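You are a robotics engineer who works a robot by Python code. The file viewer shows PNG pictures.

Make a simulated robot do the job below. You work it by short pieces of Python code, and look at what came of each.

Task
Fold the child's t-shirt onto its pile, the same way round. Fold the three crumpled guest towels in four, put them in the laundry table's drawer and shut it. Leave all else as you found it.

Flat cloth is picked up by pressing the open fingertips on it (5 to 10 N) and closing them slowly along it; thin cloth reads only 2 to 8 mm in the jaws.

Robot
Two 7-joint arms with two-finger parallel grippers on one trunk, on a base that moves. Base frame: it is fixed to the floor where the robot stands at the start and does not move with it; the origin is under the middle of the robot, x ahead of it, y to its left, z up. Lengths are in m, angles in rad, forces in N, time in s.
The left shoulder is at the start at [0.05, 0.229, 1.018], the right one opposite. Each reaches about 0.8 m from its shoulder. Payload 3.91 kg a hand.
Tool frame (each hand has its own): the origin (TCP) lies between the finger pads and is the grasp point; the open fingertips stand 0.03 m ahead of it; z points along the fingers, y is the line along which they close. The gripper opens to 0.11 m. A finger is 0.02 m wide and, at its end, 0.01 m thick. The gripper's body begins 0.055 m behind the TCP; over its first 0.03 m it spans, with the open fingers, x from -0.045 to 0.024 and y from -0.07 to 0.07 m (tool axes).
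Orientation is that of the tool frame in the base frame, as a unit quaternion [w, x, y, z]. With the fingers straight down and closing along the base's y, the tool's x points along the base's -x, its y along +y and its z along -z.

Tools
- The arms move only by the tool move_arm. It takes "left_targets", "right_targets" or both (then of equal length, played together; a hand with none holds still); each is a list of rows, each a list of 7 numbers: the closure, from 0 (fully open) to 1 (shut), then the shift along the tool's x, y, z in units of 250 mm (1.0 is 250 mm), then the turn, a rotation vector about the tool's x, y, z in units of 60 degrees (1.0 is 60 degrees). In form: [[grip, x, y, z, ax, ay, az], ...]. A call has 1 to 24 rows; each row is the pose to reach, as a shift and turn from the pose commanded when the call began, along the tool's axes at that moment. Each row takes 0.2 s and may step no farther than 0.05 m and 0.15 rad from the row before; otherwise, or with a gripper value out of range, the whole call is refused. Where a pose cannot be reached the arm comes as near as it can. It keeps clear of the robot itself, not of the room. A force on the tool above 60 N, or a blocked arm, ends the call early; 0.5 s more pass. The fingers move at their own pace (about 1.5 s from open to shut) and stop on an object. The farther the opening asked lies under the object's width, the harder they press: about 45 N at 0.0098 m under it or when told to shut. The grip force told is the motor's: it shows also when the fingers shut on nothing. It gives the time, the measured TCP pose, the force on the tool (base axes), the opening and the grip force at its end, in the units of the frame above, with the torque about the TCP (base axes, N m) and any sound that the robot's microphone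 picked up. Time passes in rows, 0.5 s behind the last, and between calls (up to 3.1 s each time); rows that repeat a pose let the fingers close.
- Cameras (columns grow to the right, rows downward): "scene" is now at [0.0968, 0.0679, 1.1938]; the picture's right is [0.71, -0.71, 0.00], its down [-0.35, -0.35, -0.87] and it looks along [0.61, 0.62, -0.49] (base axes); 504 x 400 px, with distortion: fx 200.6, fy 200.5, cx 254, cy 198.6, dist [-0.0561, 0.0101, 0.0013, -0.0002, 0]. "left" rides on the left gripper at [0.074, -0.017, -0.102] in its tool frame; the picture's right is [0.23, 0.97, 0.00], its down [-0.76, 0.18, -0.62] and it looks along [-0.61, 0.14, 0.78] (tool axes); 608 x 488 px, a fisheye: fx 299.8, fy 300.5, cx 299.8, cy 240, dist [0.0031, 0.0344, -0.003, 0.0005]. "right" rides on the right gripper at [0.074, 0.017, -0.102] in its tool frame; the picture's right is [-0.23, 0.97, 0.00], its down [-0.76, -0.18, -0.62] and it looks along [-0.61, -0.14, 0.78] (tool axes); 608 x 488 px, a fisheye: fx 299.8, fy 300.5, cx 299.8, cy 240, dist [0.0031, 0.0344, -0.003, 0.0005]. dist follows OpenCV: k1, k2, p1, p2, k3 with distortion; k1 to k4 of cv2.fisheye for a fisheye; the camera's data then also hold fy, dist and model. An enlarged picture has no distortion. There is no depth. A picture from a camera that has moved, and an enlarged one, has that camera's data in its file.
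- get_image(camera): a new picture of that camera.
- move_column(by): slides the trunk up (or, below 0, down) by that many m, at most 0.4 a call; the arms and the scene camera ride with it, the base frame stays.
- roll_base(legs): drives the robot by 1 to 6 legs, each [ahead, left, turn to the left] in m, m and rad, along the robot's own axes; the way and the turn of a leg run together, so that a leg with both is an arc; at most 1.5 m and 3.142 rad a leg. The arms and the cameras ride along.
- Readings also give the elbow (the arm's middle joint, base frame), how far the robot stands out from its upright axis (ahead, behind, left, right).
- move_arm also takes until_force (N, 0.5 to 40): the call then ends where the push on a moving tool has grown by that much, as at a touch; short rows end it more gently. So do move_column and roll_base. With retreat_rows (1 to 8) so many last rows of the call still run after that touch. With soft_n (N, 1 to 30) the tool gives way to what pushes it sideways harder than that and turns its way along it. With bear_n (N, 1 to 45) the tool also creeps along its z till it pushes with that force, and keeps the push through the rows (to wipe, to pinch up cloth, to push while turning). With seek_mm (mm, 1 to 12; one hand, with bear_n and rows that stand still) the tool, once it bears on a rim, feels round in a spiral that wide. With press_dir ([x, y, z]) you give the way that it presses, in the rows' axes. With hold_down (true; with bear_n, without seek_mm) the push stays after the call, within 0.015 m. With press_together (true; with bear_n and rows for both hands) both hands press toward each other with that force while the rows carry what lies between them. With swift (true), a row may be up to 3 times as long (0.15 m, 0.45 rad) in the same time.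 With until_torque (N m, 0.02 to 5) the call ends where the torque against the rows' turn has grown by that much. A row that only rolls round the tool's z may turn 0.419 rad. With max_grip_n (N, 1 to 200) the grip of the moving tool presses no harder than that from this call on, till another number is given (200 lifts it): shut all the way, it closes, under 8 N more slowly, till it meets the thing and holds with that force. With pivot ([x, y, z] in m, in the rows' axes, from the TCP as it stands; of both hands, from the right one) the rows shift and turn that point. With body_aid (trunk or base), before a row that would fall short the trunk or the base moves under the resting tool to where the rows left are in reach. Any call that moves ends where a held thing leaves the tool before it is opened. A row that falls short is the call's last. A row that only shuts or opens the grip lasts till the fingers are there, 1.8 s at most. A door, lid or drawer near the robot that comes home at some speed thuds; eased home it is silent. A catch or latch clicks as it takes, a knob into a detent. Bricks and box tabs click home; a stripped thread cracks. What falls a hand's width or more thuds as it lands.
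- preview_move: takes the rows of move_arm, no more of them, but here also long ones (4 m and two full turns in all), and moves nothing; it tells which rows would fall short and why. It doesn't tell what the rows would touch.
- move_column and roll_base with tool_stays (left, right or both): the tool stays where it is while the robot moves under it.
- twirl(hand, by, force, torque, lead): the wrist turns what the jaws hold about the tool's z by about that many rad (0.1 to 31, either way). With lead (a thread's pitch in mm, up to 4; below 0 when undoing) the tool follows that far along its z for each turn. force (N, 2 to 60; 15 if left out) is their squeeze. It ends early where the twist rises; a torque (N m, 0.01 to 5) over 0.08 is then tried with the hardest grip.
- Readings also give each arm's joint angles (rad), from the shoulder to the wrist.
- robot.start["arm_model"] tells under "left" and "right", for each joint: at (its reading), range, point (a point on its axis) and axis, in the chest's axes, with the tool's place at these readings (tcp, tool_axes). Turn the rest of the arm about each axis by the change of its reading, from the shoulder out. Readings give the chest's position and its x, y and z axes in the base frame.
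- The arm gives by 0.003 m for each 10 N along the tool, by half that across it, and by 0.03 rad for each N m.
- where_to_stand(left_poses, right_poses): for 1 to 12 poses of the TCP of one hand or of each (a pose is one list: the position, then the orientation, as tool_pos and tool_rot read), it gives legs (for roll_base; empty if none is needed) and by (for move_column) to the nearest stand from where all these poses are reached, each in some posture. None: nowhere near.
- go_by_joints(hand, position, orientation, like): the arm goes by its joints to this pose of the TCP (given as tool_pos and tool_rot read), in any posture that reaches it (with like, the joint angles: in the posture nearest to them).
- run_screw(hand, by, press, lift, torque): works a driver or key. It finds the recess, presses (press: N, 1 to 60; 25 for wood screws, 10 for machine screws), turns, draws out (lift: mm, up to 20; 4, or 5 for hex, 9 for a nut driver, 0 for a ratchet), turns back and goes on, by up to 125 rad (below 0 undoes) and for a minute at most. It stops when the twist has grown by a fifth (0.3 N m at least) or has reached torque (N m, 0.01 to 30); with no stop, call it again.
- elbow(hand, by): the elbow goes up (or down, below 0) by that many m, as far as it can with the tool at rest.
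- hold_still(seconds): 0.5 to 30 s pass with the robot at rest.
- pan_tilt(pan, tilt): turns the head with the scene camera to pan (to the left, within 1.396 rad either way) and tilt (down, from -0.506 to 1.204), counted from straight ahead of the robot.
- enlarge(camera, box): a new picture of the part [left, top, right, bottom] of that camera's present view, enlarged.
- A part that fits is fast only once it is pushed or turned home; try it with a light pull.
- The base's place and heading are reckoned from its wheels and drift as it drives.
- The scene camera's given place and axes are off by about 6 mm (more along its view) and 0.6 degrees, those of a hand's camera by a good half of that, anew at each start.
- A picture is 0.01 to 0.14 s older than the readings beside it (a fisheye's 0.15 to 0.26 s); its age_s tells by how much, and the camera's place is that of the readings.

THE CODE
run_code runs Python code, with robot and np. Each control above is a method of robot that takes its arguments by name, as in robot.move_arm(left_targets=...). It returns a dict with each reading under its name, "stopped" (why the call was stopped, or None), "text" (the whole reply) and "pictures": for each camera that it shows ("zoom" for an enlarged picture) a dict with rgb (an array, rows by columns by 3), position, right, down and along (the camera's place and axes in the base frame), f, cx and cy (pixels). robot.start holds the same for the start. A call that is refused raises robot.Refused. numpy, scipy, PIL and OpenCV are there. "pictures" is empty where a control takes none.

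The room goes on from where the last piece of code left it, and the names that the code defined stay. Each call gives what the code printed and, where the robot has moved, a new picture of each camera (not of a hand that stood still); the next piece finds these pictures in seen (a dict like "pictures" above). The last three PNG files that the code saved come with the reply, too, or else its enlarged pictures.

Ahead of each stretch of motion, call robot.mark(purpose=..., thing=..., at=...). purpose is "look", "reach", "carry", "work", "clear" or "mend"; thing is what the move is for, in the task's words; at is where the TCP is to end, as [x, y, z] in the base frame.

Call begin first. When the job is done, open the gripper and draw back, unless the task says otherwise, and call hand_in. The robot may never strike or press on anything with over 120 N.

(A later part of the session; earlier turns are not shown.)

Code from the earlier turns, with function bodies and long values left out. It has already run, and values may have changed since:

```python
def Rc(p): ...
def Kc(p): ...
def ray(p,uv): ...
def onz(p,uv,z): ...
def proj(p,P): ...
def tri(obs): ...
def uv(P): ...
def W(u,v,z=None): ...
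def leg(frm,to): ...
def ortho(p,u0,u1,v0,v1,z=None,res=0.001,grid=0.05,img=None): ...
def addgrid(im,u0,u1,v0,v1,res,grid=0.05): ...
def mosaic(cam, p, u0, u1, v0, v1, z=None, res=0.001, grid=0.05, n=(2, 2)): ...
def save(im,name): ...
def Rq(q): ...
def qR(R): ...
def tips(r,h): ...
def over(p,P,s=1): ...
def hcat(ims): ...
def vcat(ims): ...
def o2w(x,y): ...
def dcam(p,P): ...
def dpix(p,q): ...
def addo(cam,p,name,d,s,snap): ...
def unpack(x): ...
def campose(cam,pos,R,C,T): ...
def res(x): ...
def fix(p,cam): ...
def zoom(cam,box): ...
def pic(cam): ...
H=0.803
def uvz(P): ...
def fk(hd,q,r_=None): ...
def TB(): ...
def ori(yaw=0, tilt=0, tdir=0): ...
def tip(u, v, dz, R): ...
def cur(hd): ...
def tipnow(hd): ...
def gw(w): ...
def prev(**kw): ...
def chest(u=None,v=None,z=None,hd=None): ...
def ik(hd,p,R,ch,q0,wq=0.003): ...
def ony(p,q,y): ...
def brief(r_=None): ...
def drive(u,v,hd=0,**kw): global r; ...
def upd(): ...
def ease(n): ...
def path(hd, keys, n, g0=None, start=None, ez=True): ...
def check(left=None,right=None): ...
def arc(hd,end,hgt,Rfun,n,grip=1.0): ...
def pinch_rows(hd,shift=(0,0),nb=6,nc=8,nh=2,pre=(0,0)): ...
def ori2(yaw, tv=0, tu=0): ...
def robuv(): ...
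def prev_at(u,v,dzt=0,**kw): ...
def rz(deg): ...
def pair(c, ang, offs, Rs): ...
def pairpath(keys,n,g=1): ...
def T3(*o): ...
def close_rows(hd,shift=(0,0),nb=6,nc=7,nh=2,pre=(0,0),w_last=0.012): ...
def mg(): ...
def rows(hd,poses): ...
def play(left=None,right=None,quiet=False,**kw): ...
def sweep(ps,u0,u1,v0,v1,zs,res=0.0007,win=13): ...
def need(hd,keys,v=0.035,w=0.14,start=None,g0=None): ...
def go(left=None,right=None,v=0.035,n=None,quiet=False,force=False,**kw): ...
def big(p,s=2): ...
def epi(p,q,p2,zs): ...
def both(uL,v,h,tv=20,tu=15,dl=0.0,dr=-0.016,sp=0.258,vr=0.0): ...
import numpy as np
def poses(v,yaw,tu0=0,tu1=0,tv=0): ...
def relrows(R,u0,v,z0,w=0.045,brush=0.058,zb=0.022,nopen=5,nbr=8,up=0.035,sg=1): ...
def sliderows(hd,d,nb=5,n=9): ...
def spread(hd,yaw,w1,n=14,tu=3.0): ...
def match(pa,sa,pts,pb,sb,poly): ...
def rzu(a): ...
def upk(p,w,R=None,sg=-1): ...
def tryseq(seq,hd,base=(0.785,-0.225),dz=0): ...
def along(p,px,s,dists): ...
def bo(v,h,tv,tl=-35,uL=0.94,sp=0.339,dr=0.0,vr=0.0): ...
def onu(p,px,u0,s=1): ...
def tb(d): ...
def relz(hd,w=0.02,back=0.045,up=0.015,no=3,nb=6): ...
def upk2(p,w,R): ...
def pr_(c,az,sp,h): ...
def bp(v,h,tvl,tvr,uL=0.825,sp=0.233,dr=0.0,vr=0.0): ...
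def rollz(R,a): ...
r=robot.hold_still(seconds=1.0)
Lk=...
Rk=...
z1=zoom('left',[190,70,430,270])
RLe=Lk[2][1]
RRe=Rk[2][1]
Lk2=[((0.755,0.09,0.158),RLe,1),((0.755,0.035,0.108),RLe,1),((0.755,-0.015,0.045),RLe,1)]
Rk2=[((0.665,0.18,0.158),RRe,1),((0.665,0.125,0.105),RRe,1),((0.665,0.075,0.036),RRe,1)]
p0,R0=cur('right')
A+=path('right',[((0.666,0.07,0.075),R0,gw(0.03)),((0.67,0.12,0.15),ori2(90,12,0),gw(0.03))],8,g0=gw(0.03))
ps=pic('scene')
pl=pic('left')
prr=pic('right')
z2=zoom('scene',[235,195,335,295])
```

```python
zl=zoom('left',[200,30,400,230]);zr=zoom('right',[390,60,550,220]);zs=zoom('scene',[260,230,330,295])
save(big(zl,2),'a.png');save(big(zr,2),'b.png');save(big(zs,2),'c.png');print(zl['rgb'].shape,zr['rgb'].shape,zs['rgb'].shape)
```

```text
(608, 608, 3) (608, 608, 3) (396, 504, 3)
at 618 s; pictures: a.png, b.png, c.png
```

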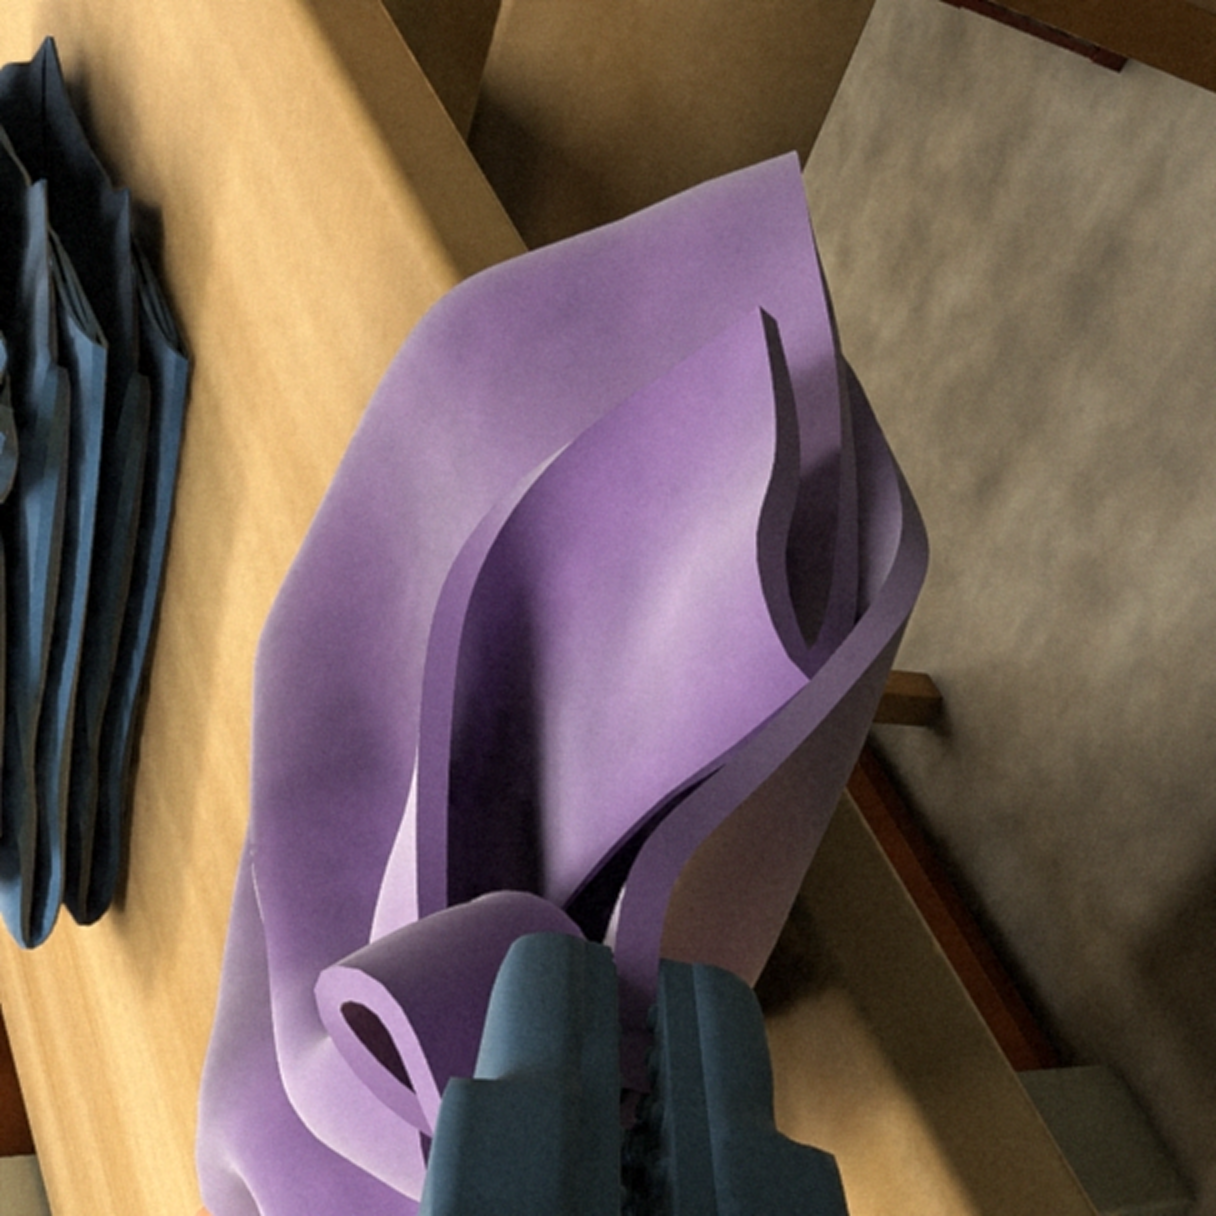

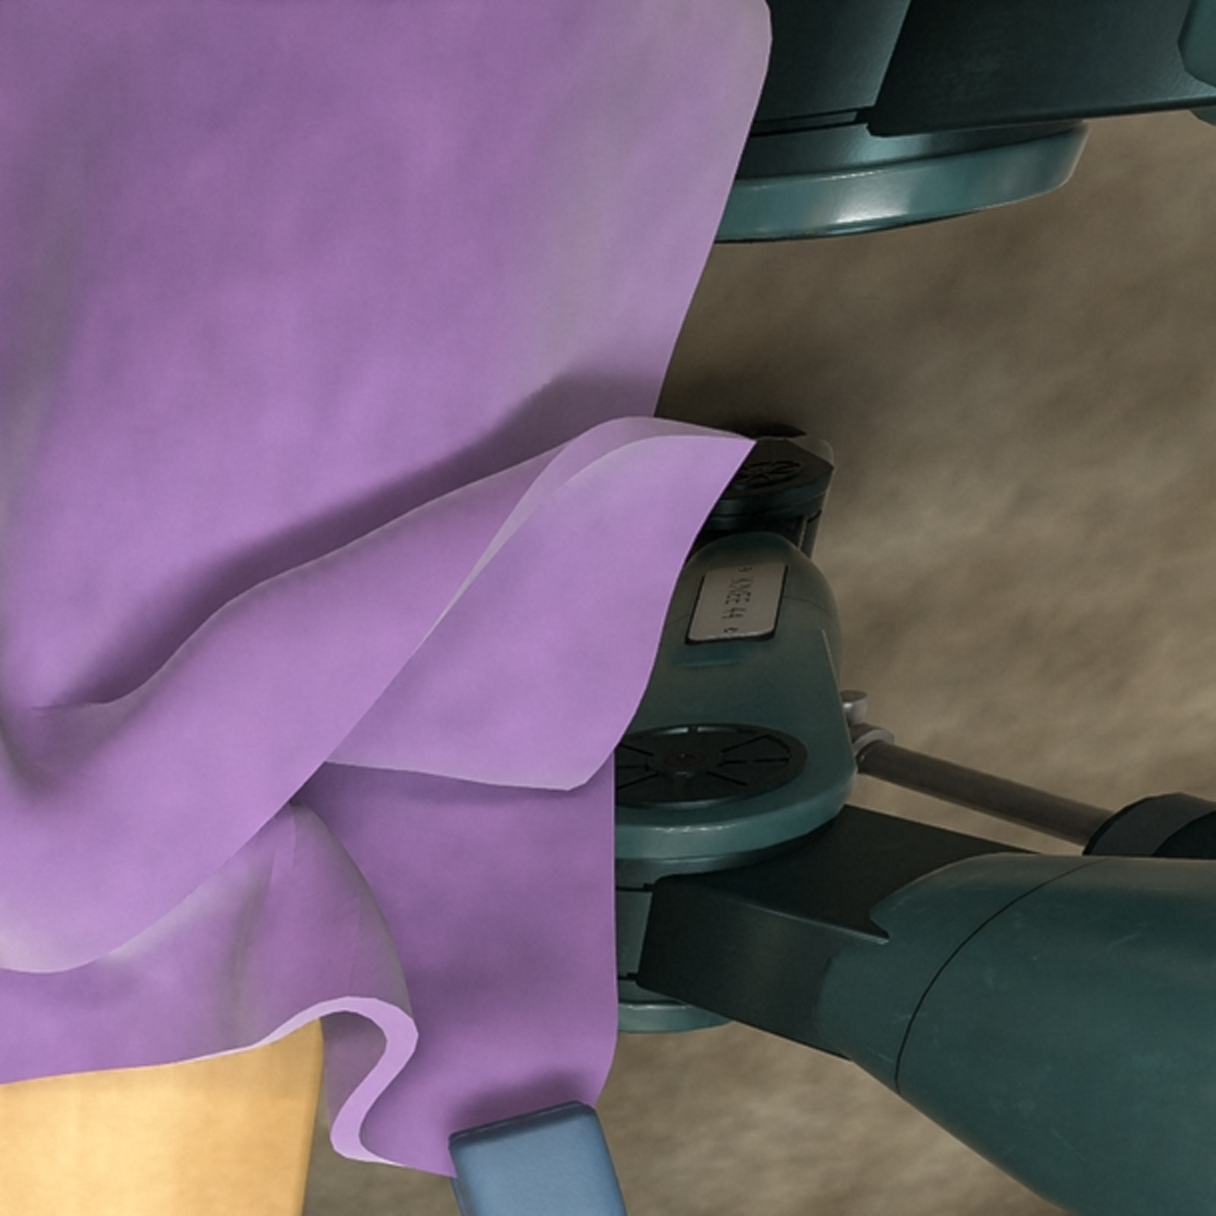

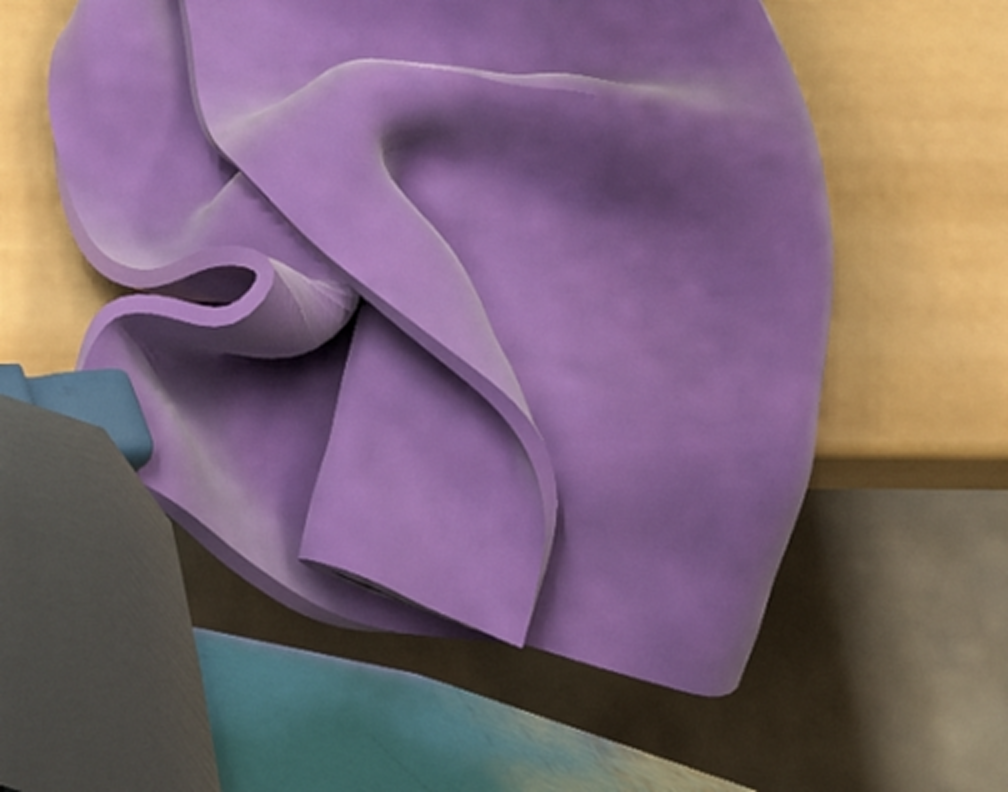

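```python
print('U1');U1=T3((zl,(762,308),2),(zr,(755,440),2),(zs,(523,645),2))
print('crease');T3((zl,(800,675),2),(zr,(583,787),2),(zs,(303,558),2))
print('foldcorner');T3((zl,(797,152),2),(zr,(768,30),2),(zs,(730,692),2))
print('long edge of flap');match(zr,2,[(725,485),(690,555),(660,650),(630,725)],zl,2,[(762,308),(772,380),(775,450),(760,520),(760,580),(785,650)])
print('short edge of flap');match(zr,2,[(700,434),(650,437),(600,460),(540,510),(480,570),(400,665)],zl,2,[(762,308),(680,360),(580,435),(510,510),(465,590),(448,700),(446,900)])
print('layer below');match(zr,2,[(750,130),(715,245),(680,335),(660,405)],zl,2,[(797,152),(812,230),(828,310),(838,400),(838,500),(832,600)])
print(tb(cur('left')[1][:,2]),tb(cur('left')[1][:,0]),uvz(r['left_elbow']) if 'left_elbow' in r else r.keys())
```

```text
U1
[ 0.6639 -0.0424 -0.0048] [0.0008 0.0013 0.0015]
crease
[ 0.7135 -0.0261  0.006 ] [0.0008 0.0018 0.0019]
foldcorner
[ 0.6123 -0.0429 -0.0367] [0.0012 0.0026 0.0033]
long edge of flap
(725, 485) [770. 365.] [ 0.6711 -0.0397 -0.0047] [0. 0.]
(690, 555) [774. 433.] [ 0.6805 -0.0364 -0.0024] [0. 0.]
(660, 650) [761. 518.] [ 0.6932 -0.0329  0.0042] [0. 0.]
(630, 725) [766. 597.] [ 0.7044 -0.03    0.0074] [0.0001 0.0001]
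short edge of flap
(700, 434) [659. 376.] [ 0.6608 -0.031   0.0032] [0. 0.]
(650, 437) [594. 425.] [ 0.6586 -0.0222  0.0087] [0. 0.]
(600, 460) [539. 479.] [ 0.6591 -0.014   0.0143] [0. 0.]
(540, 510) [487. 551.] [ 0.663  -0.0051  0.0207] [0. 0.]
(480, 570) [459. 628.] [0.6692 0.0028 0.0247] [0. 0.]
(400, 665) [448. 741.] [0.6808 0.0127 0.0276] [0.0001 0.0001]
layer below
(750, 130) [807. 203.] [ 0.6267 -0.0421 -0.0329] [0.0001 0.0001]
(715, 245) [820. 269.] [ 0.6407 -0.0397 -0.0291] [0.0001 0.0001]
(680, 335) [831. 335.] [ 0.6523 -0.0367 -0.0267] [0. 0.]
(660, 405) [836. 381.] [ 0.6616 -0.035  -0.0235] [0. 0.]
[-0.8393  0.2733 -0.4699] [-0.3087 -0.9512 -0.0019] [[ 1.1855 -0.2492  0.9511]]
at 618 s; pictures: none, as the robot has not moved
```

```python
zr=zoom('right',[255,130,375,230]);zs=zoom('scene',[250,205,300,250])
save(big(zr,2),'a.png');save(big(zs,2),'b.png')
m=mosaic('scene',ps,0.62,0.82,0.0,0.22,z=H+0.004,res=0.00025,grid=0.02,n=(2,2));save(m,'c.png')
```

```text
at 618 s; pictures: a.png, b.png, c.png
```

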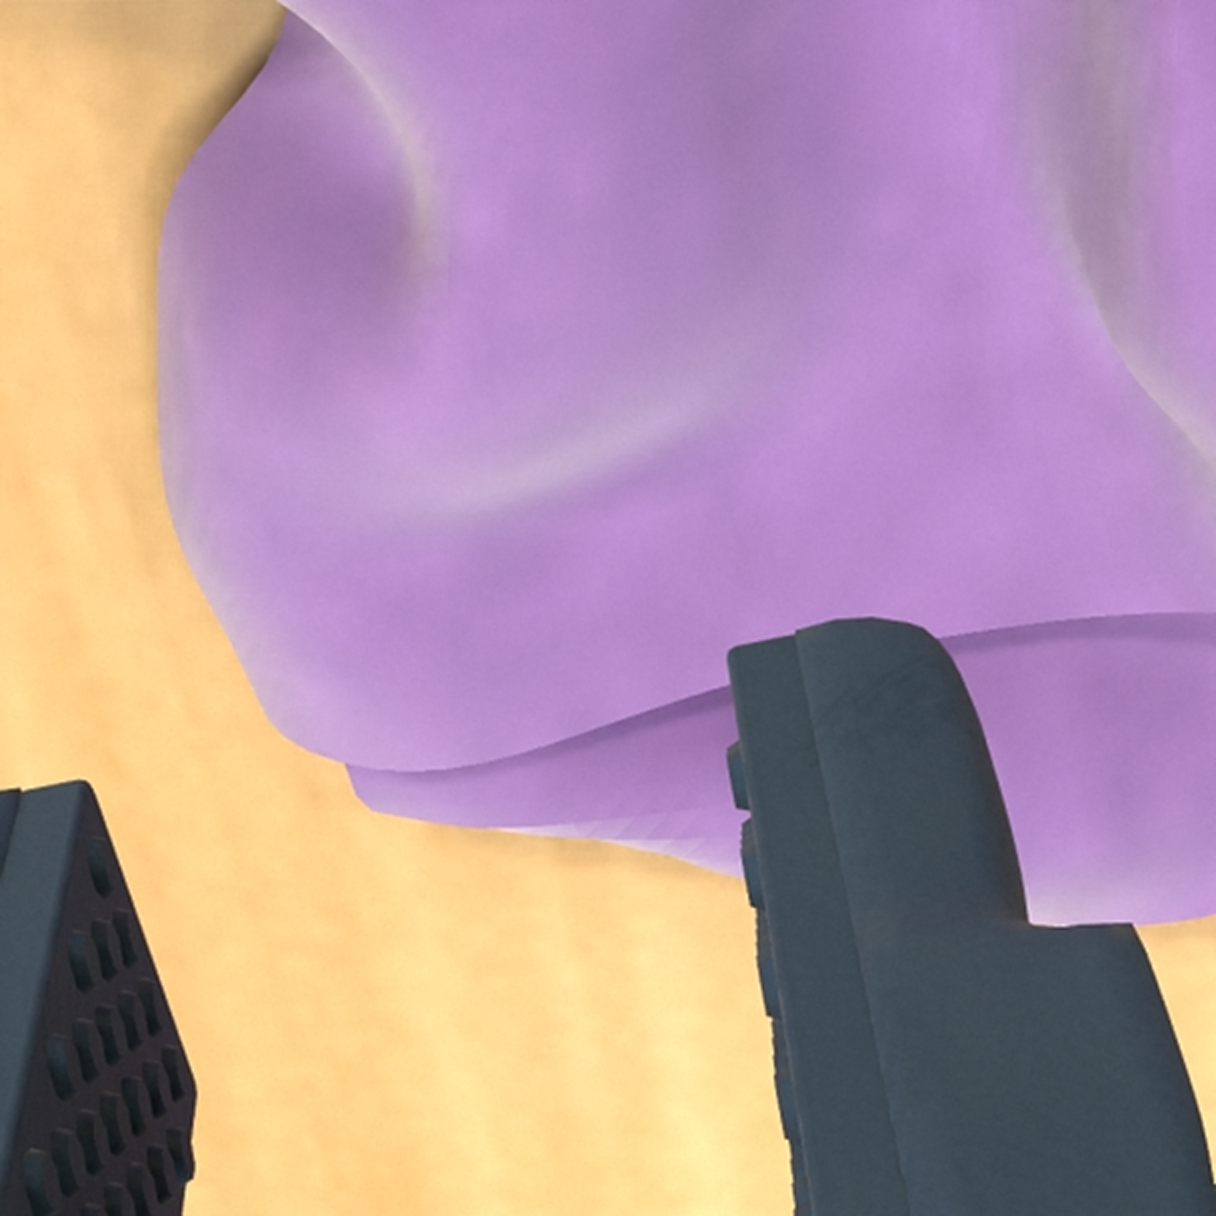

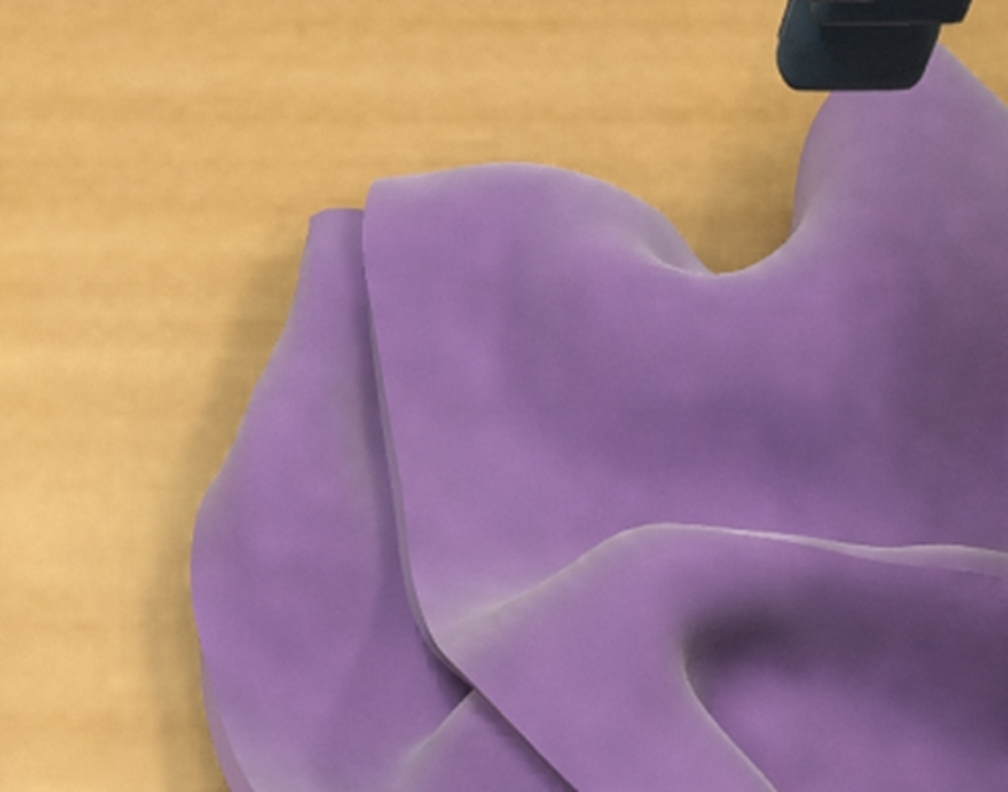

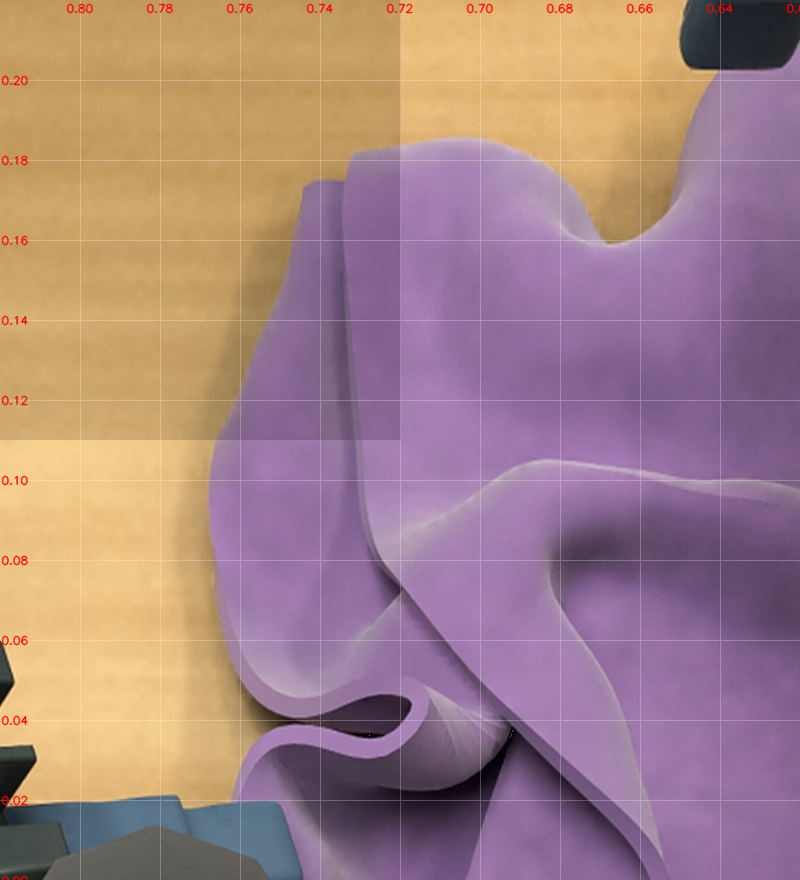

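```python
print(r['text'])
for RL in [ori2(-90,35,-20),ori2(-90,45,-30),ori2(-90,25,-35)]:
  for hz in (0.40,0.46):
    print(tryseq([((0.76,0.03,0.2),rzu(-130)@ori2(90,25,0)),((0.79,0.07,hz),RL)],'left',base=tuple(robuv()),dz=0.0)[:300]);print('-')
for RR in [ori2(90,15,60),ori2(90,15,75)]:
    print(tryseq([((0.56,0.06,0.22),RR)],'right',base=tuple(robuv()),dz=0.0)[:300]);print('-')
```

```text
t: 618.1
left_tool_pos: [0.3543, 1.0877, 0.8615]
left_tool_rot: [0.186, -0.308, 0.8, -0.48]
left_wrist_force: [0.2, -0.3, 0.3]
left_torque: [0.09, -0.01, -0.04]
left_gripper_width: 0.0024
left_finger_force: 44.6
left_joint angles: [0.094, 0.681, -0.86, 2.128, 0.934, -0.606, 1.075]
left_elbow: [-0.0181, 1.3641, 0.9511]
right_tool_pos: [0.524, 1.0438, 0.9828]
right_tool_rot: [-0.086, 0.836, -0.54, 0.056]
right_wrist_force: [-0.2, -0.2, -0.2]
right_torque: [0.03, -0.03, -0.01]
right_gripper_width: 0.0301
right_finger_force: 0.0
right_joint angles: [1.618, 0.595, -1.724, 1.923, 1.36, -1.391, -0.213]
right_elbow: [0.5221, 0.7319, 1.209]
right joints allow a turn about the tool's z of: [3.316, -2.793]
trunk travel left (down, up): [-0.419, 0.084]
robot x, y, heading: [0.0736, 0.9545, 0.425]
stands out: [0.49, 0.3, 0.48, 0.45]
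chest position: [0.0733, 0.9531, 1.1989]
chest axes: [[0.9112, 0.412, 0.0], [-0.412, 0.9112, 0.0], [0.0, 0.0, 1.0]]
head pan, tilt: [0.002, 0.852]
stops so far: 1
every row is in reach
-
every row is in reach
-
every row is in reach
-
every row is in reach
-
every row is in reach
-
every row is in reach
-
every row is in reach
-
every row is in reach
-
at 618 s; pictures: scene
```

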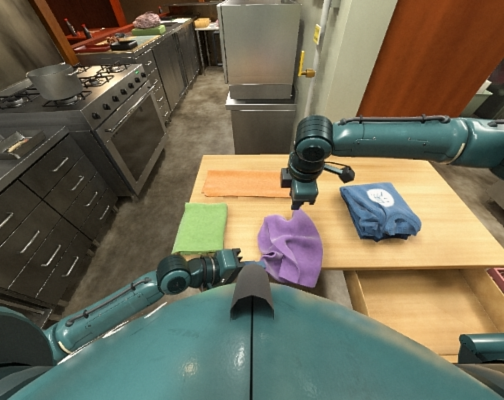

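```python
RL1=ori2(-90,35,-25);RR1=ori2(90,15,65)
Lk=[((0.765,0.02,0.16),rzu(-105)@ori2(90,42,0),1),((0.775,0.05,0.30),ori2(-40,25,-32),1),((0.785,0.07,0.465),RL1,1)]
Rk=[((0.60,0.10,0.19),ori2(90,14,30),gw(0.035)),((0.55,0.07,0.23),RR1,gw(0.04))]
print([np.round(tb(k[1][:,2]),2) for k in Lk],[np.round(tb(k[1][:,0]),2) for k in Lk])
robot.mark(purpose="mend",thing="purple guest towel",at=tip(0.785,0.07,0.465,RL1).tolist())
print(go(left=Lk,right=Rk,n=22))
ps=pic('scene');pl=pic('left');prr=pic('right')
save(big(ps,2),'a.png');save(hcat([pl['rgb'],prr['rgb']]),'b.png')
```

```text
[array([-0.65, -0.17, -0.74]), array([-0.48,  0.42, -0.77]), array([-0.35,  0.57, -0.74])] [array([ 0.26, -0.97, -0.  ]), array([ 0.37, -0.69, -0.62]), array([ 0.91, -0.  , -0.42])]
t=623.0 stopped=None
 left tip(u,v,dz)=[0.7863, 0.0695, 0.465] F=[-0.4, -0.4, -0.5] w=0.0024 gf=44.7 q=[1.84, 0.45, -0.99, 2.04, 1.45, -1.72, 0.14]
 right tip(u,v,dz)=[0.5499, 0.0699, 0.2304] F=[0.4, -3.0, -1.0] w=0.0392 gf=0.0 q=[1.23, 1.54, -1.48, 2.02, 2.63, -0.77, -1.57]
  > left joints allow a turn about the tool's z of: [3.142, -2.793]
  > right joints allow a turn about the tool's z of: [4.538, -1.396]
  > stops so far: 1
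True
at 623 s; pictures: scene, right, left, a.png, b.png
```

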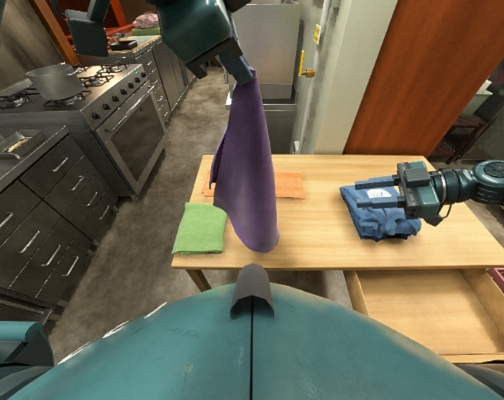

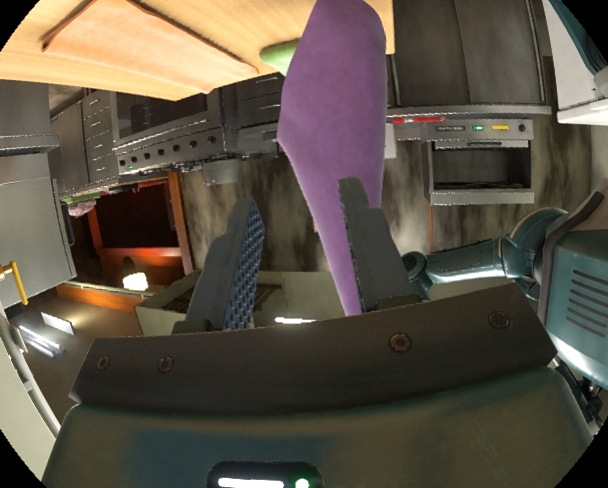

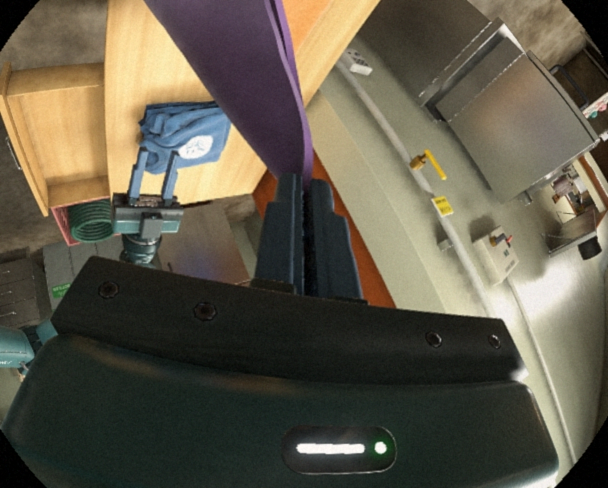

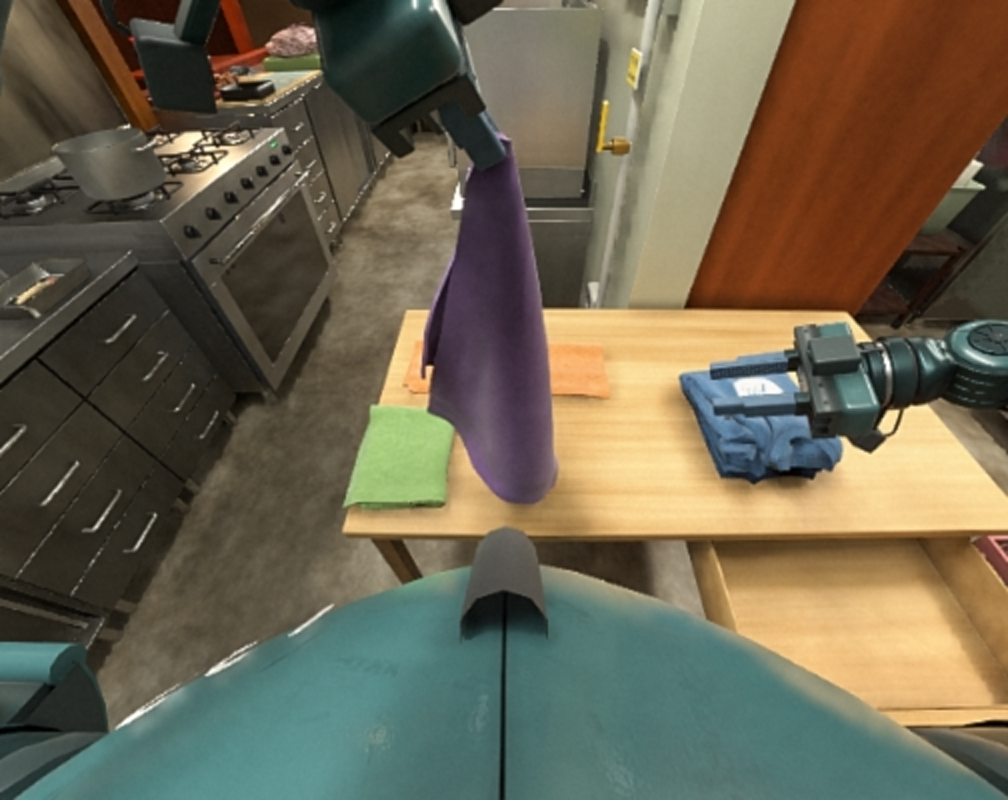

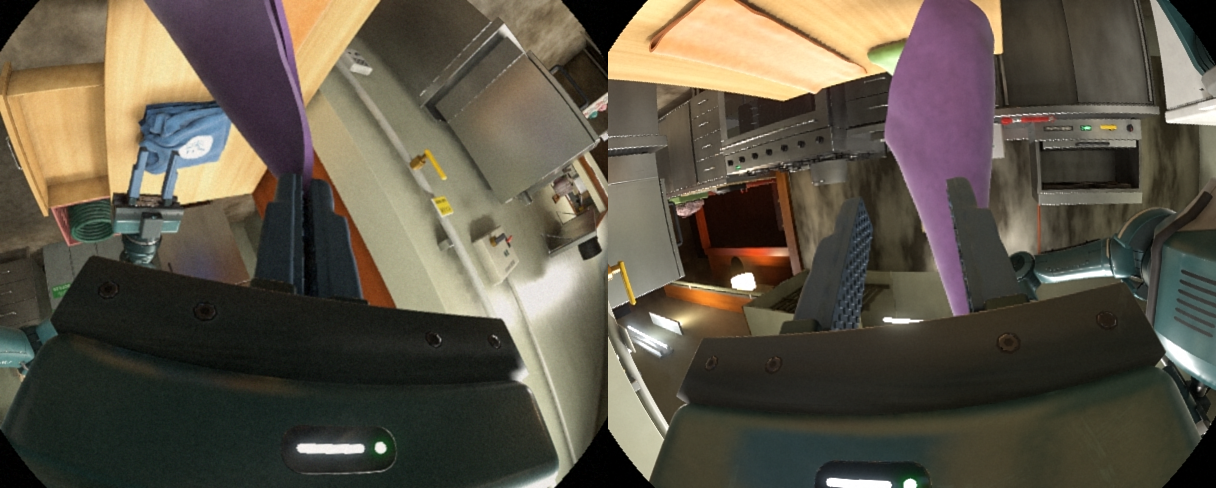

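```python
zr=zoom('right',[230,20,400,260]);zs=zoom('scene',[190,120,290,260]);zl=zoom('left',[190,0,350,180])
save(big(zr,2),'a.png');save(big(zs,2),'b.png');save(big(zl,1),'c.png')
```

```text
at 626 s; pictures: a.png, b.png, c.png
```

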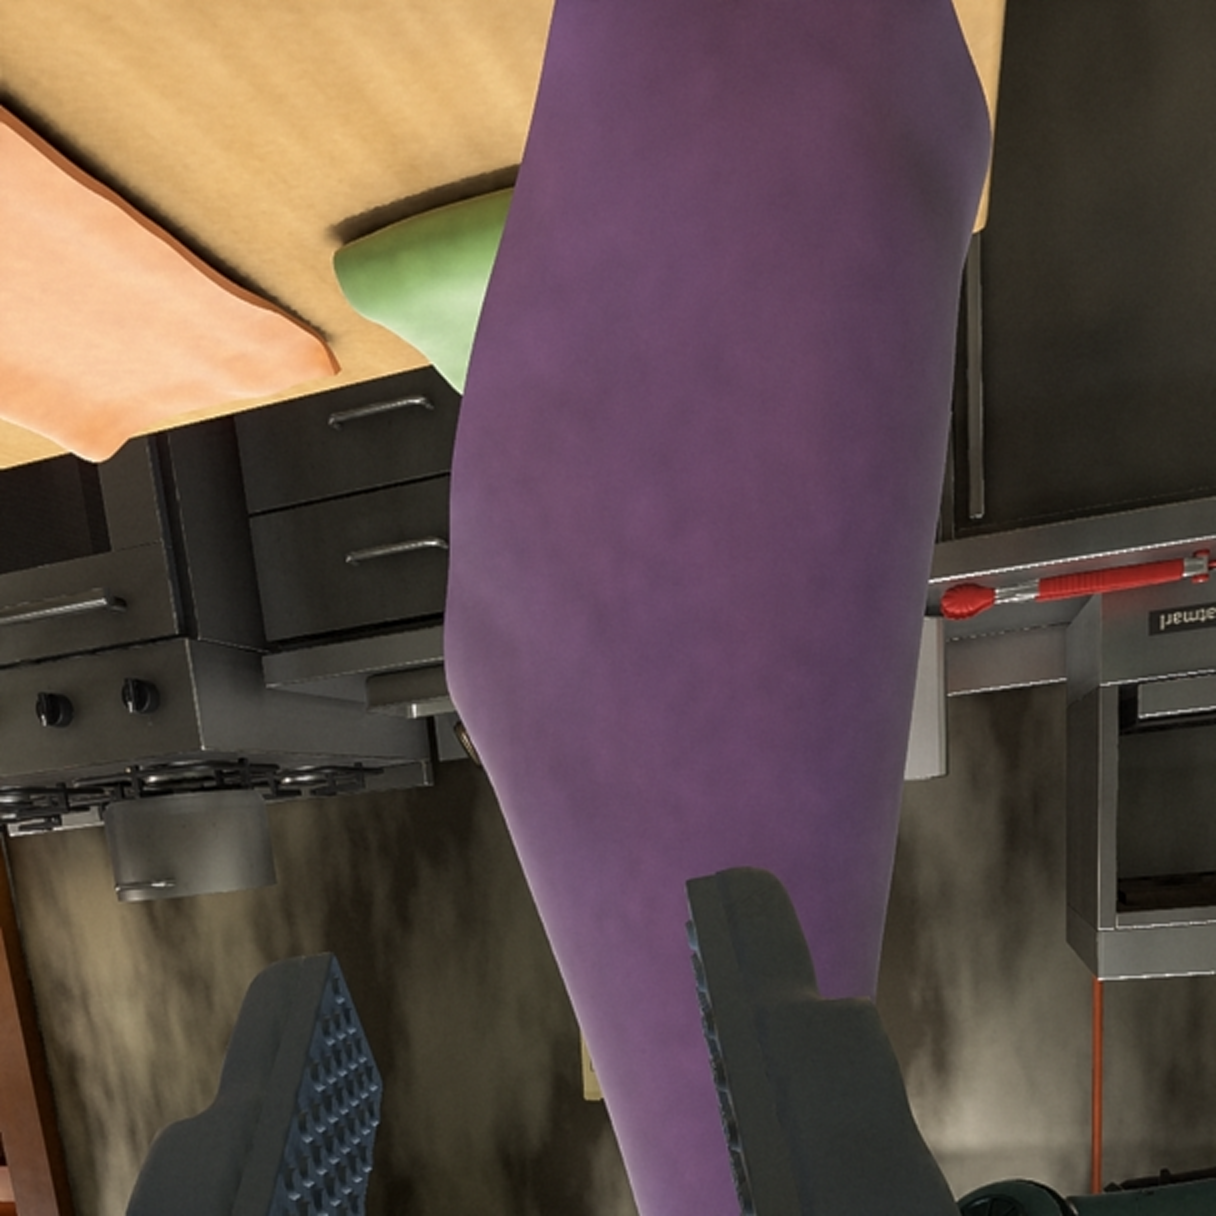

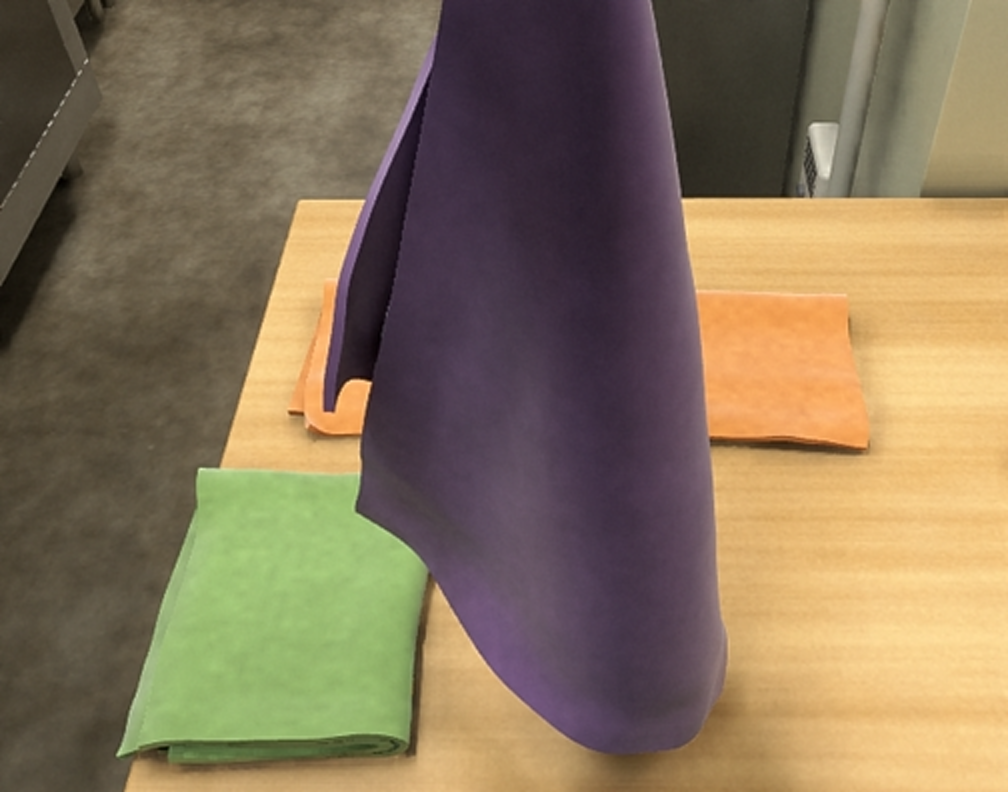

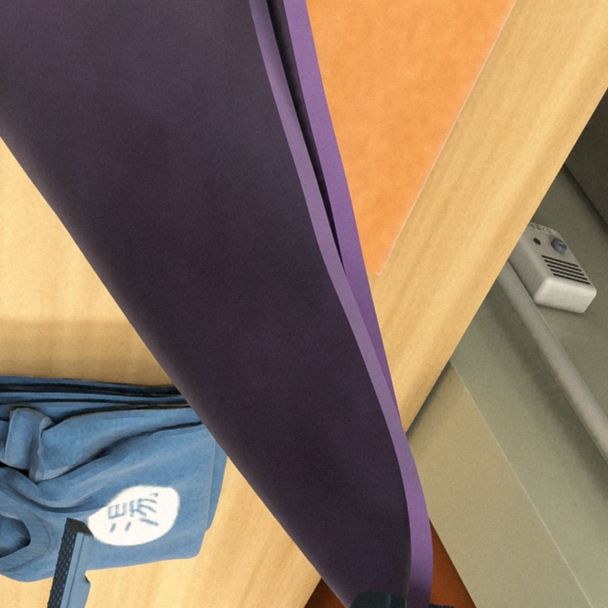

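```python
t0=tipnow('left')
for nm,px in(('L2',(330,410)),('U1',(358,510)),('bottom',(640,752))):
    A=along(zs,px,2,np.arange(0.48,0.72,0.02))
    print(nm);print(np.round(np.c_[A,np.linalg.norm(A-t0,axis=1)],3))
for a in (120,150,180):
    seq=[((0.785,0.07,0.465),rzu(a*f)@ori2(-90,35*(1-f),-25*(1-f))) for f in (0.5,)]
    for tv,tu in((35,-25),(20,-35),(30,-10)):
        Re=ori2(-90+a,tv,tu)
        print(a,tv,tu,tryseq([((0.785,0.07,0.465),ori2(-90+a/2,tv,tu)),((0.785,0.07,0.465),Re)],'left',base=tuple(robuv()))[:200])
```

```text
L2
[[0.882 0.096 0.21  0.274]
 [0.886 0.11  0.196 0.29 ]
 [0.891 0.123 0.182 0.307]
 [0.895 0.137 0.167 0.324]
 [0.9   0.15  0.153 0.341]
 [0.904 0.163 0.139 0.359]
 [0.909 0.177 0.125 0.377]
 [0.914 0.19  0.111 0.395]
 [0.918 0.203 0.097 0.414]
 [0.923 0.217 0.083 0.432]
 [0.927 0.23  0.068 0.451]
 [0.932 0.244 0.054 0.469]]
U1
[[0.871 0.066 0.181 0.297]
 [0.875 0.078 0.165 0.313]
 [0.879 0.09  0.15  0.329]
 [0.883 0.103 0.135 0.346]
 [0.887 0.115 0.119 0.363]
 [0.891 0.127 0.104 0.381]
 [0.895 0.139 0.088 0.398]
 [0.899 0.151 0.073 0.416]
 [0.903 0.163 0.058 0.434]
 [0.908 0.175 0.042 0.452]
 [0.912 0.187 0.027 0.471]
 [0.916 0.199 0.011 0.489]]
bottom
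[[ 0.754 -0.014  0.119  0.357]
 [ 0.753 -0.005  0.101  0.373]
 [ 0.752  0.004  0.083  0.389]
 [ 0.751  0.013  0.065  0.405]
 [ 0.75   0.021  0.047  0.422]
 [ 0.749  0.03   0.029  0.439]
 [ 0.749  0.039  0.011  0.456]
 [ 0.748  0.048 -0.007  0.474]
 [ 0.747  0.057 -0.024  0.491]
 [ 0.746  0.065 -0.042  0.509]
 [ 0.745  0.074 -0.06   0.527]
 [ 0.745  0.083 -0.078  0.545]]
120 35 -25 every row is in reach
120 20 -35 every row is in reach
120 30 -10 every row is in reach
150 35 -25 every row is in reach
150 20 -35 every row is in reach
150 30 -10 every row is in reach
180 35 -25 every row is in reach
180 20 -35 left hand would fall short: row 2 (row 2: joint 7 at its end (1 is at the shoulder); short by 0.0 m and 0.105 rad; another posture of the arm reaches the last pose; with body_aid the robot looks for a
180 30 -10 every row is in reach
at 628 s; pictures: scene
```

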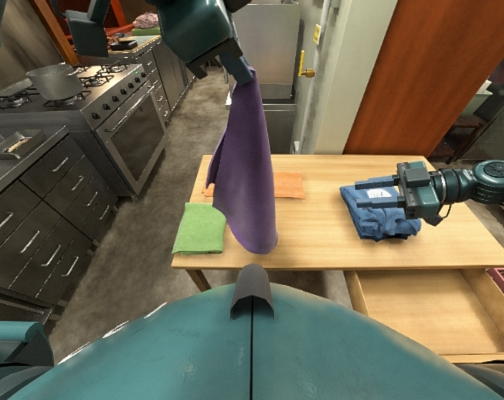

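```python
RL2=ori2(10,33,8)
Lk=[((0.77,0.11,0.475),ori2(-40,35,-10),1),((0.745,0.15,0.478),RL2,1)]
RR2=ori2(90,20,70)
Rk=[((0.60,0.02,0.235),RR2,gw(0.035))]
robot.mark(purpose="mend",thing="purple guest towel",at=tip(0.745,0.15,0.478,RL2).tolist())
ok=go(left=Lk,right=Rk,n=18);print(ok)
if ok:
    r=robot.hold_still(seconds=1.5)
    ps=pic('scene');pl=pic('left');prr=pic('right')
    save(big(ps,2),'a.png');save(hcat([pl['rgb'],prr['rgb']]),'b.png')
```

```text
t=632.1 stopped=None
 left tip(u,v,dz)=[0.7447, 0.1501, 0.4775] F=[-0.2, -0.6, 0.0] w=0.0024 gf=45.3 q=[2.19, 0.06, -1.47, 1.36, 1.56, -1.79, 1.39]
 right tip(u,v,dz)=[0.5998, 0.0204, 0.2351] F=[0.5, -3.2, -1.5] w=0.0360 gf=0.0 q=[1.16, 1.64, -1.54, 2.31, 2.75, -0.47, -1.7]
  > left joints allow a turn about the tool's z of: [4.363, -1.571]
  > right joints allow a turn about the tool's z of: [4.712, -1.222]
  > stops so far: 1
True
at 634 s; pictures: scene, right, left, a.png, b.png
```

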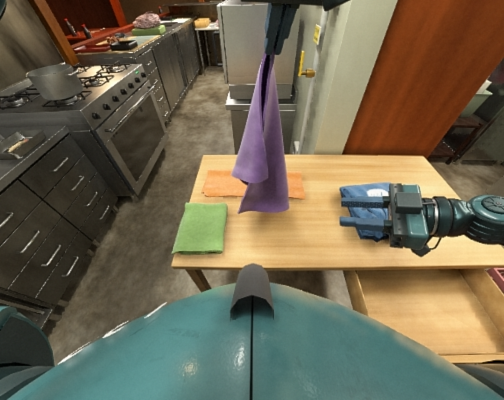

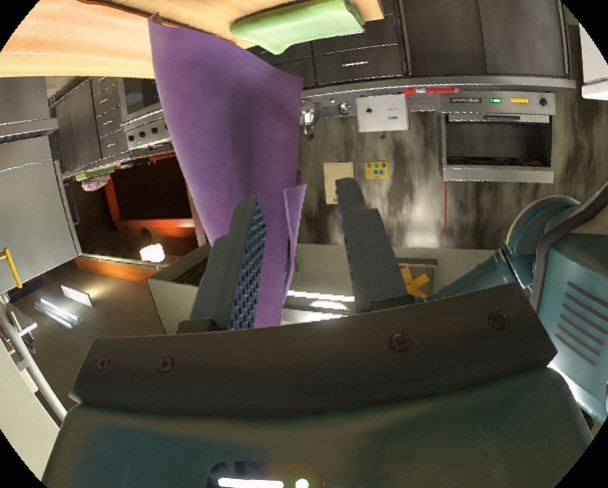

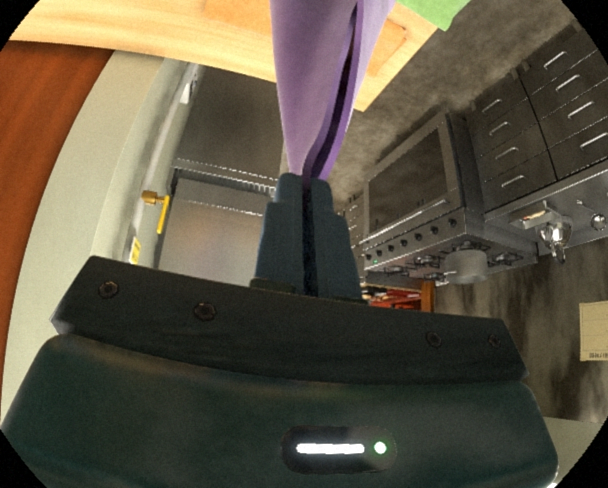

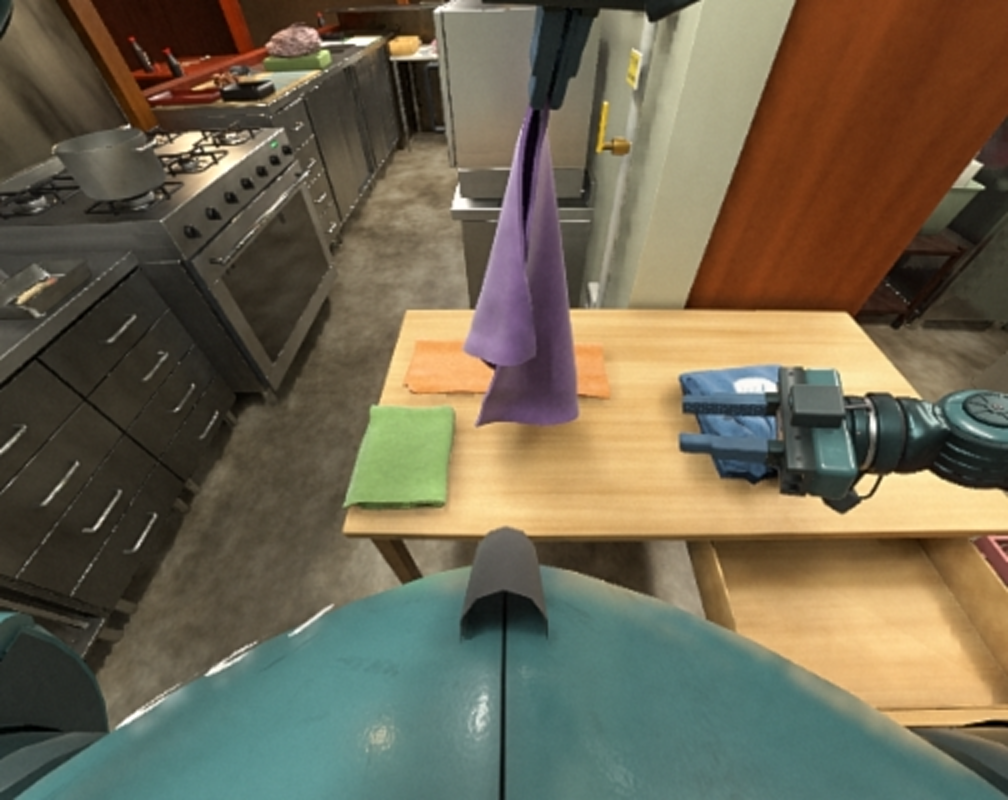

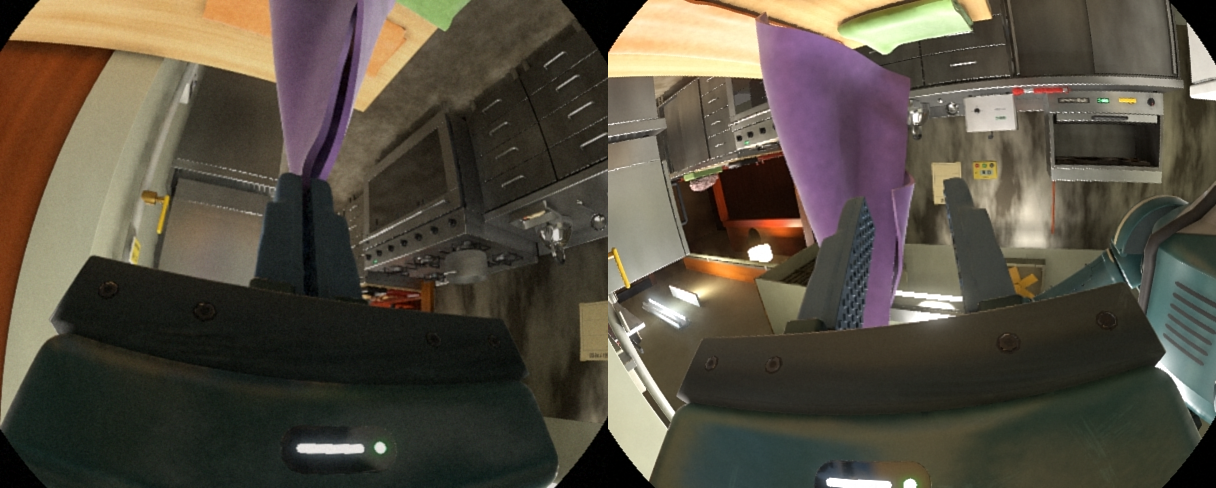

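```python
zr=zoom('right',[235,150,355,300]);zs=zoom('scene',[222,130,302,220])
save(big(zr,2),'a.png');save(big(zs,2),'b.png')
```

```text
at 637 s; pictures: a.png, b.png
```

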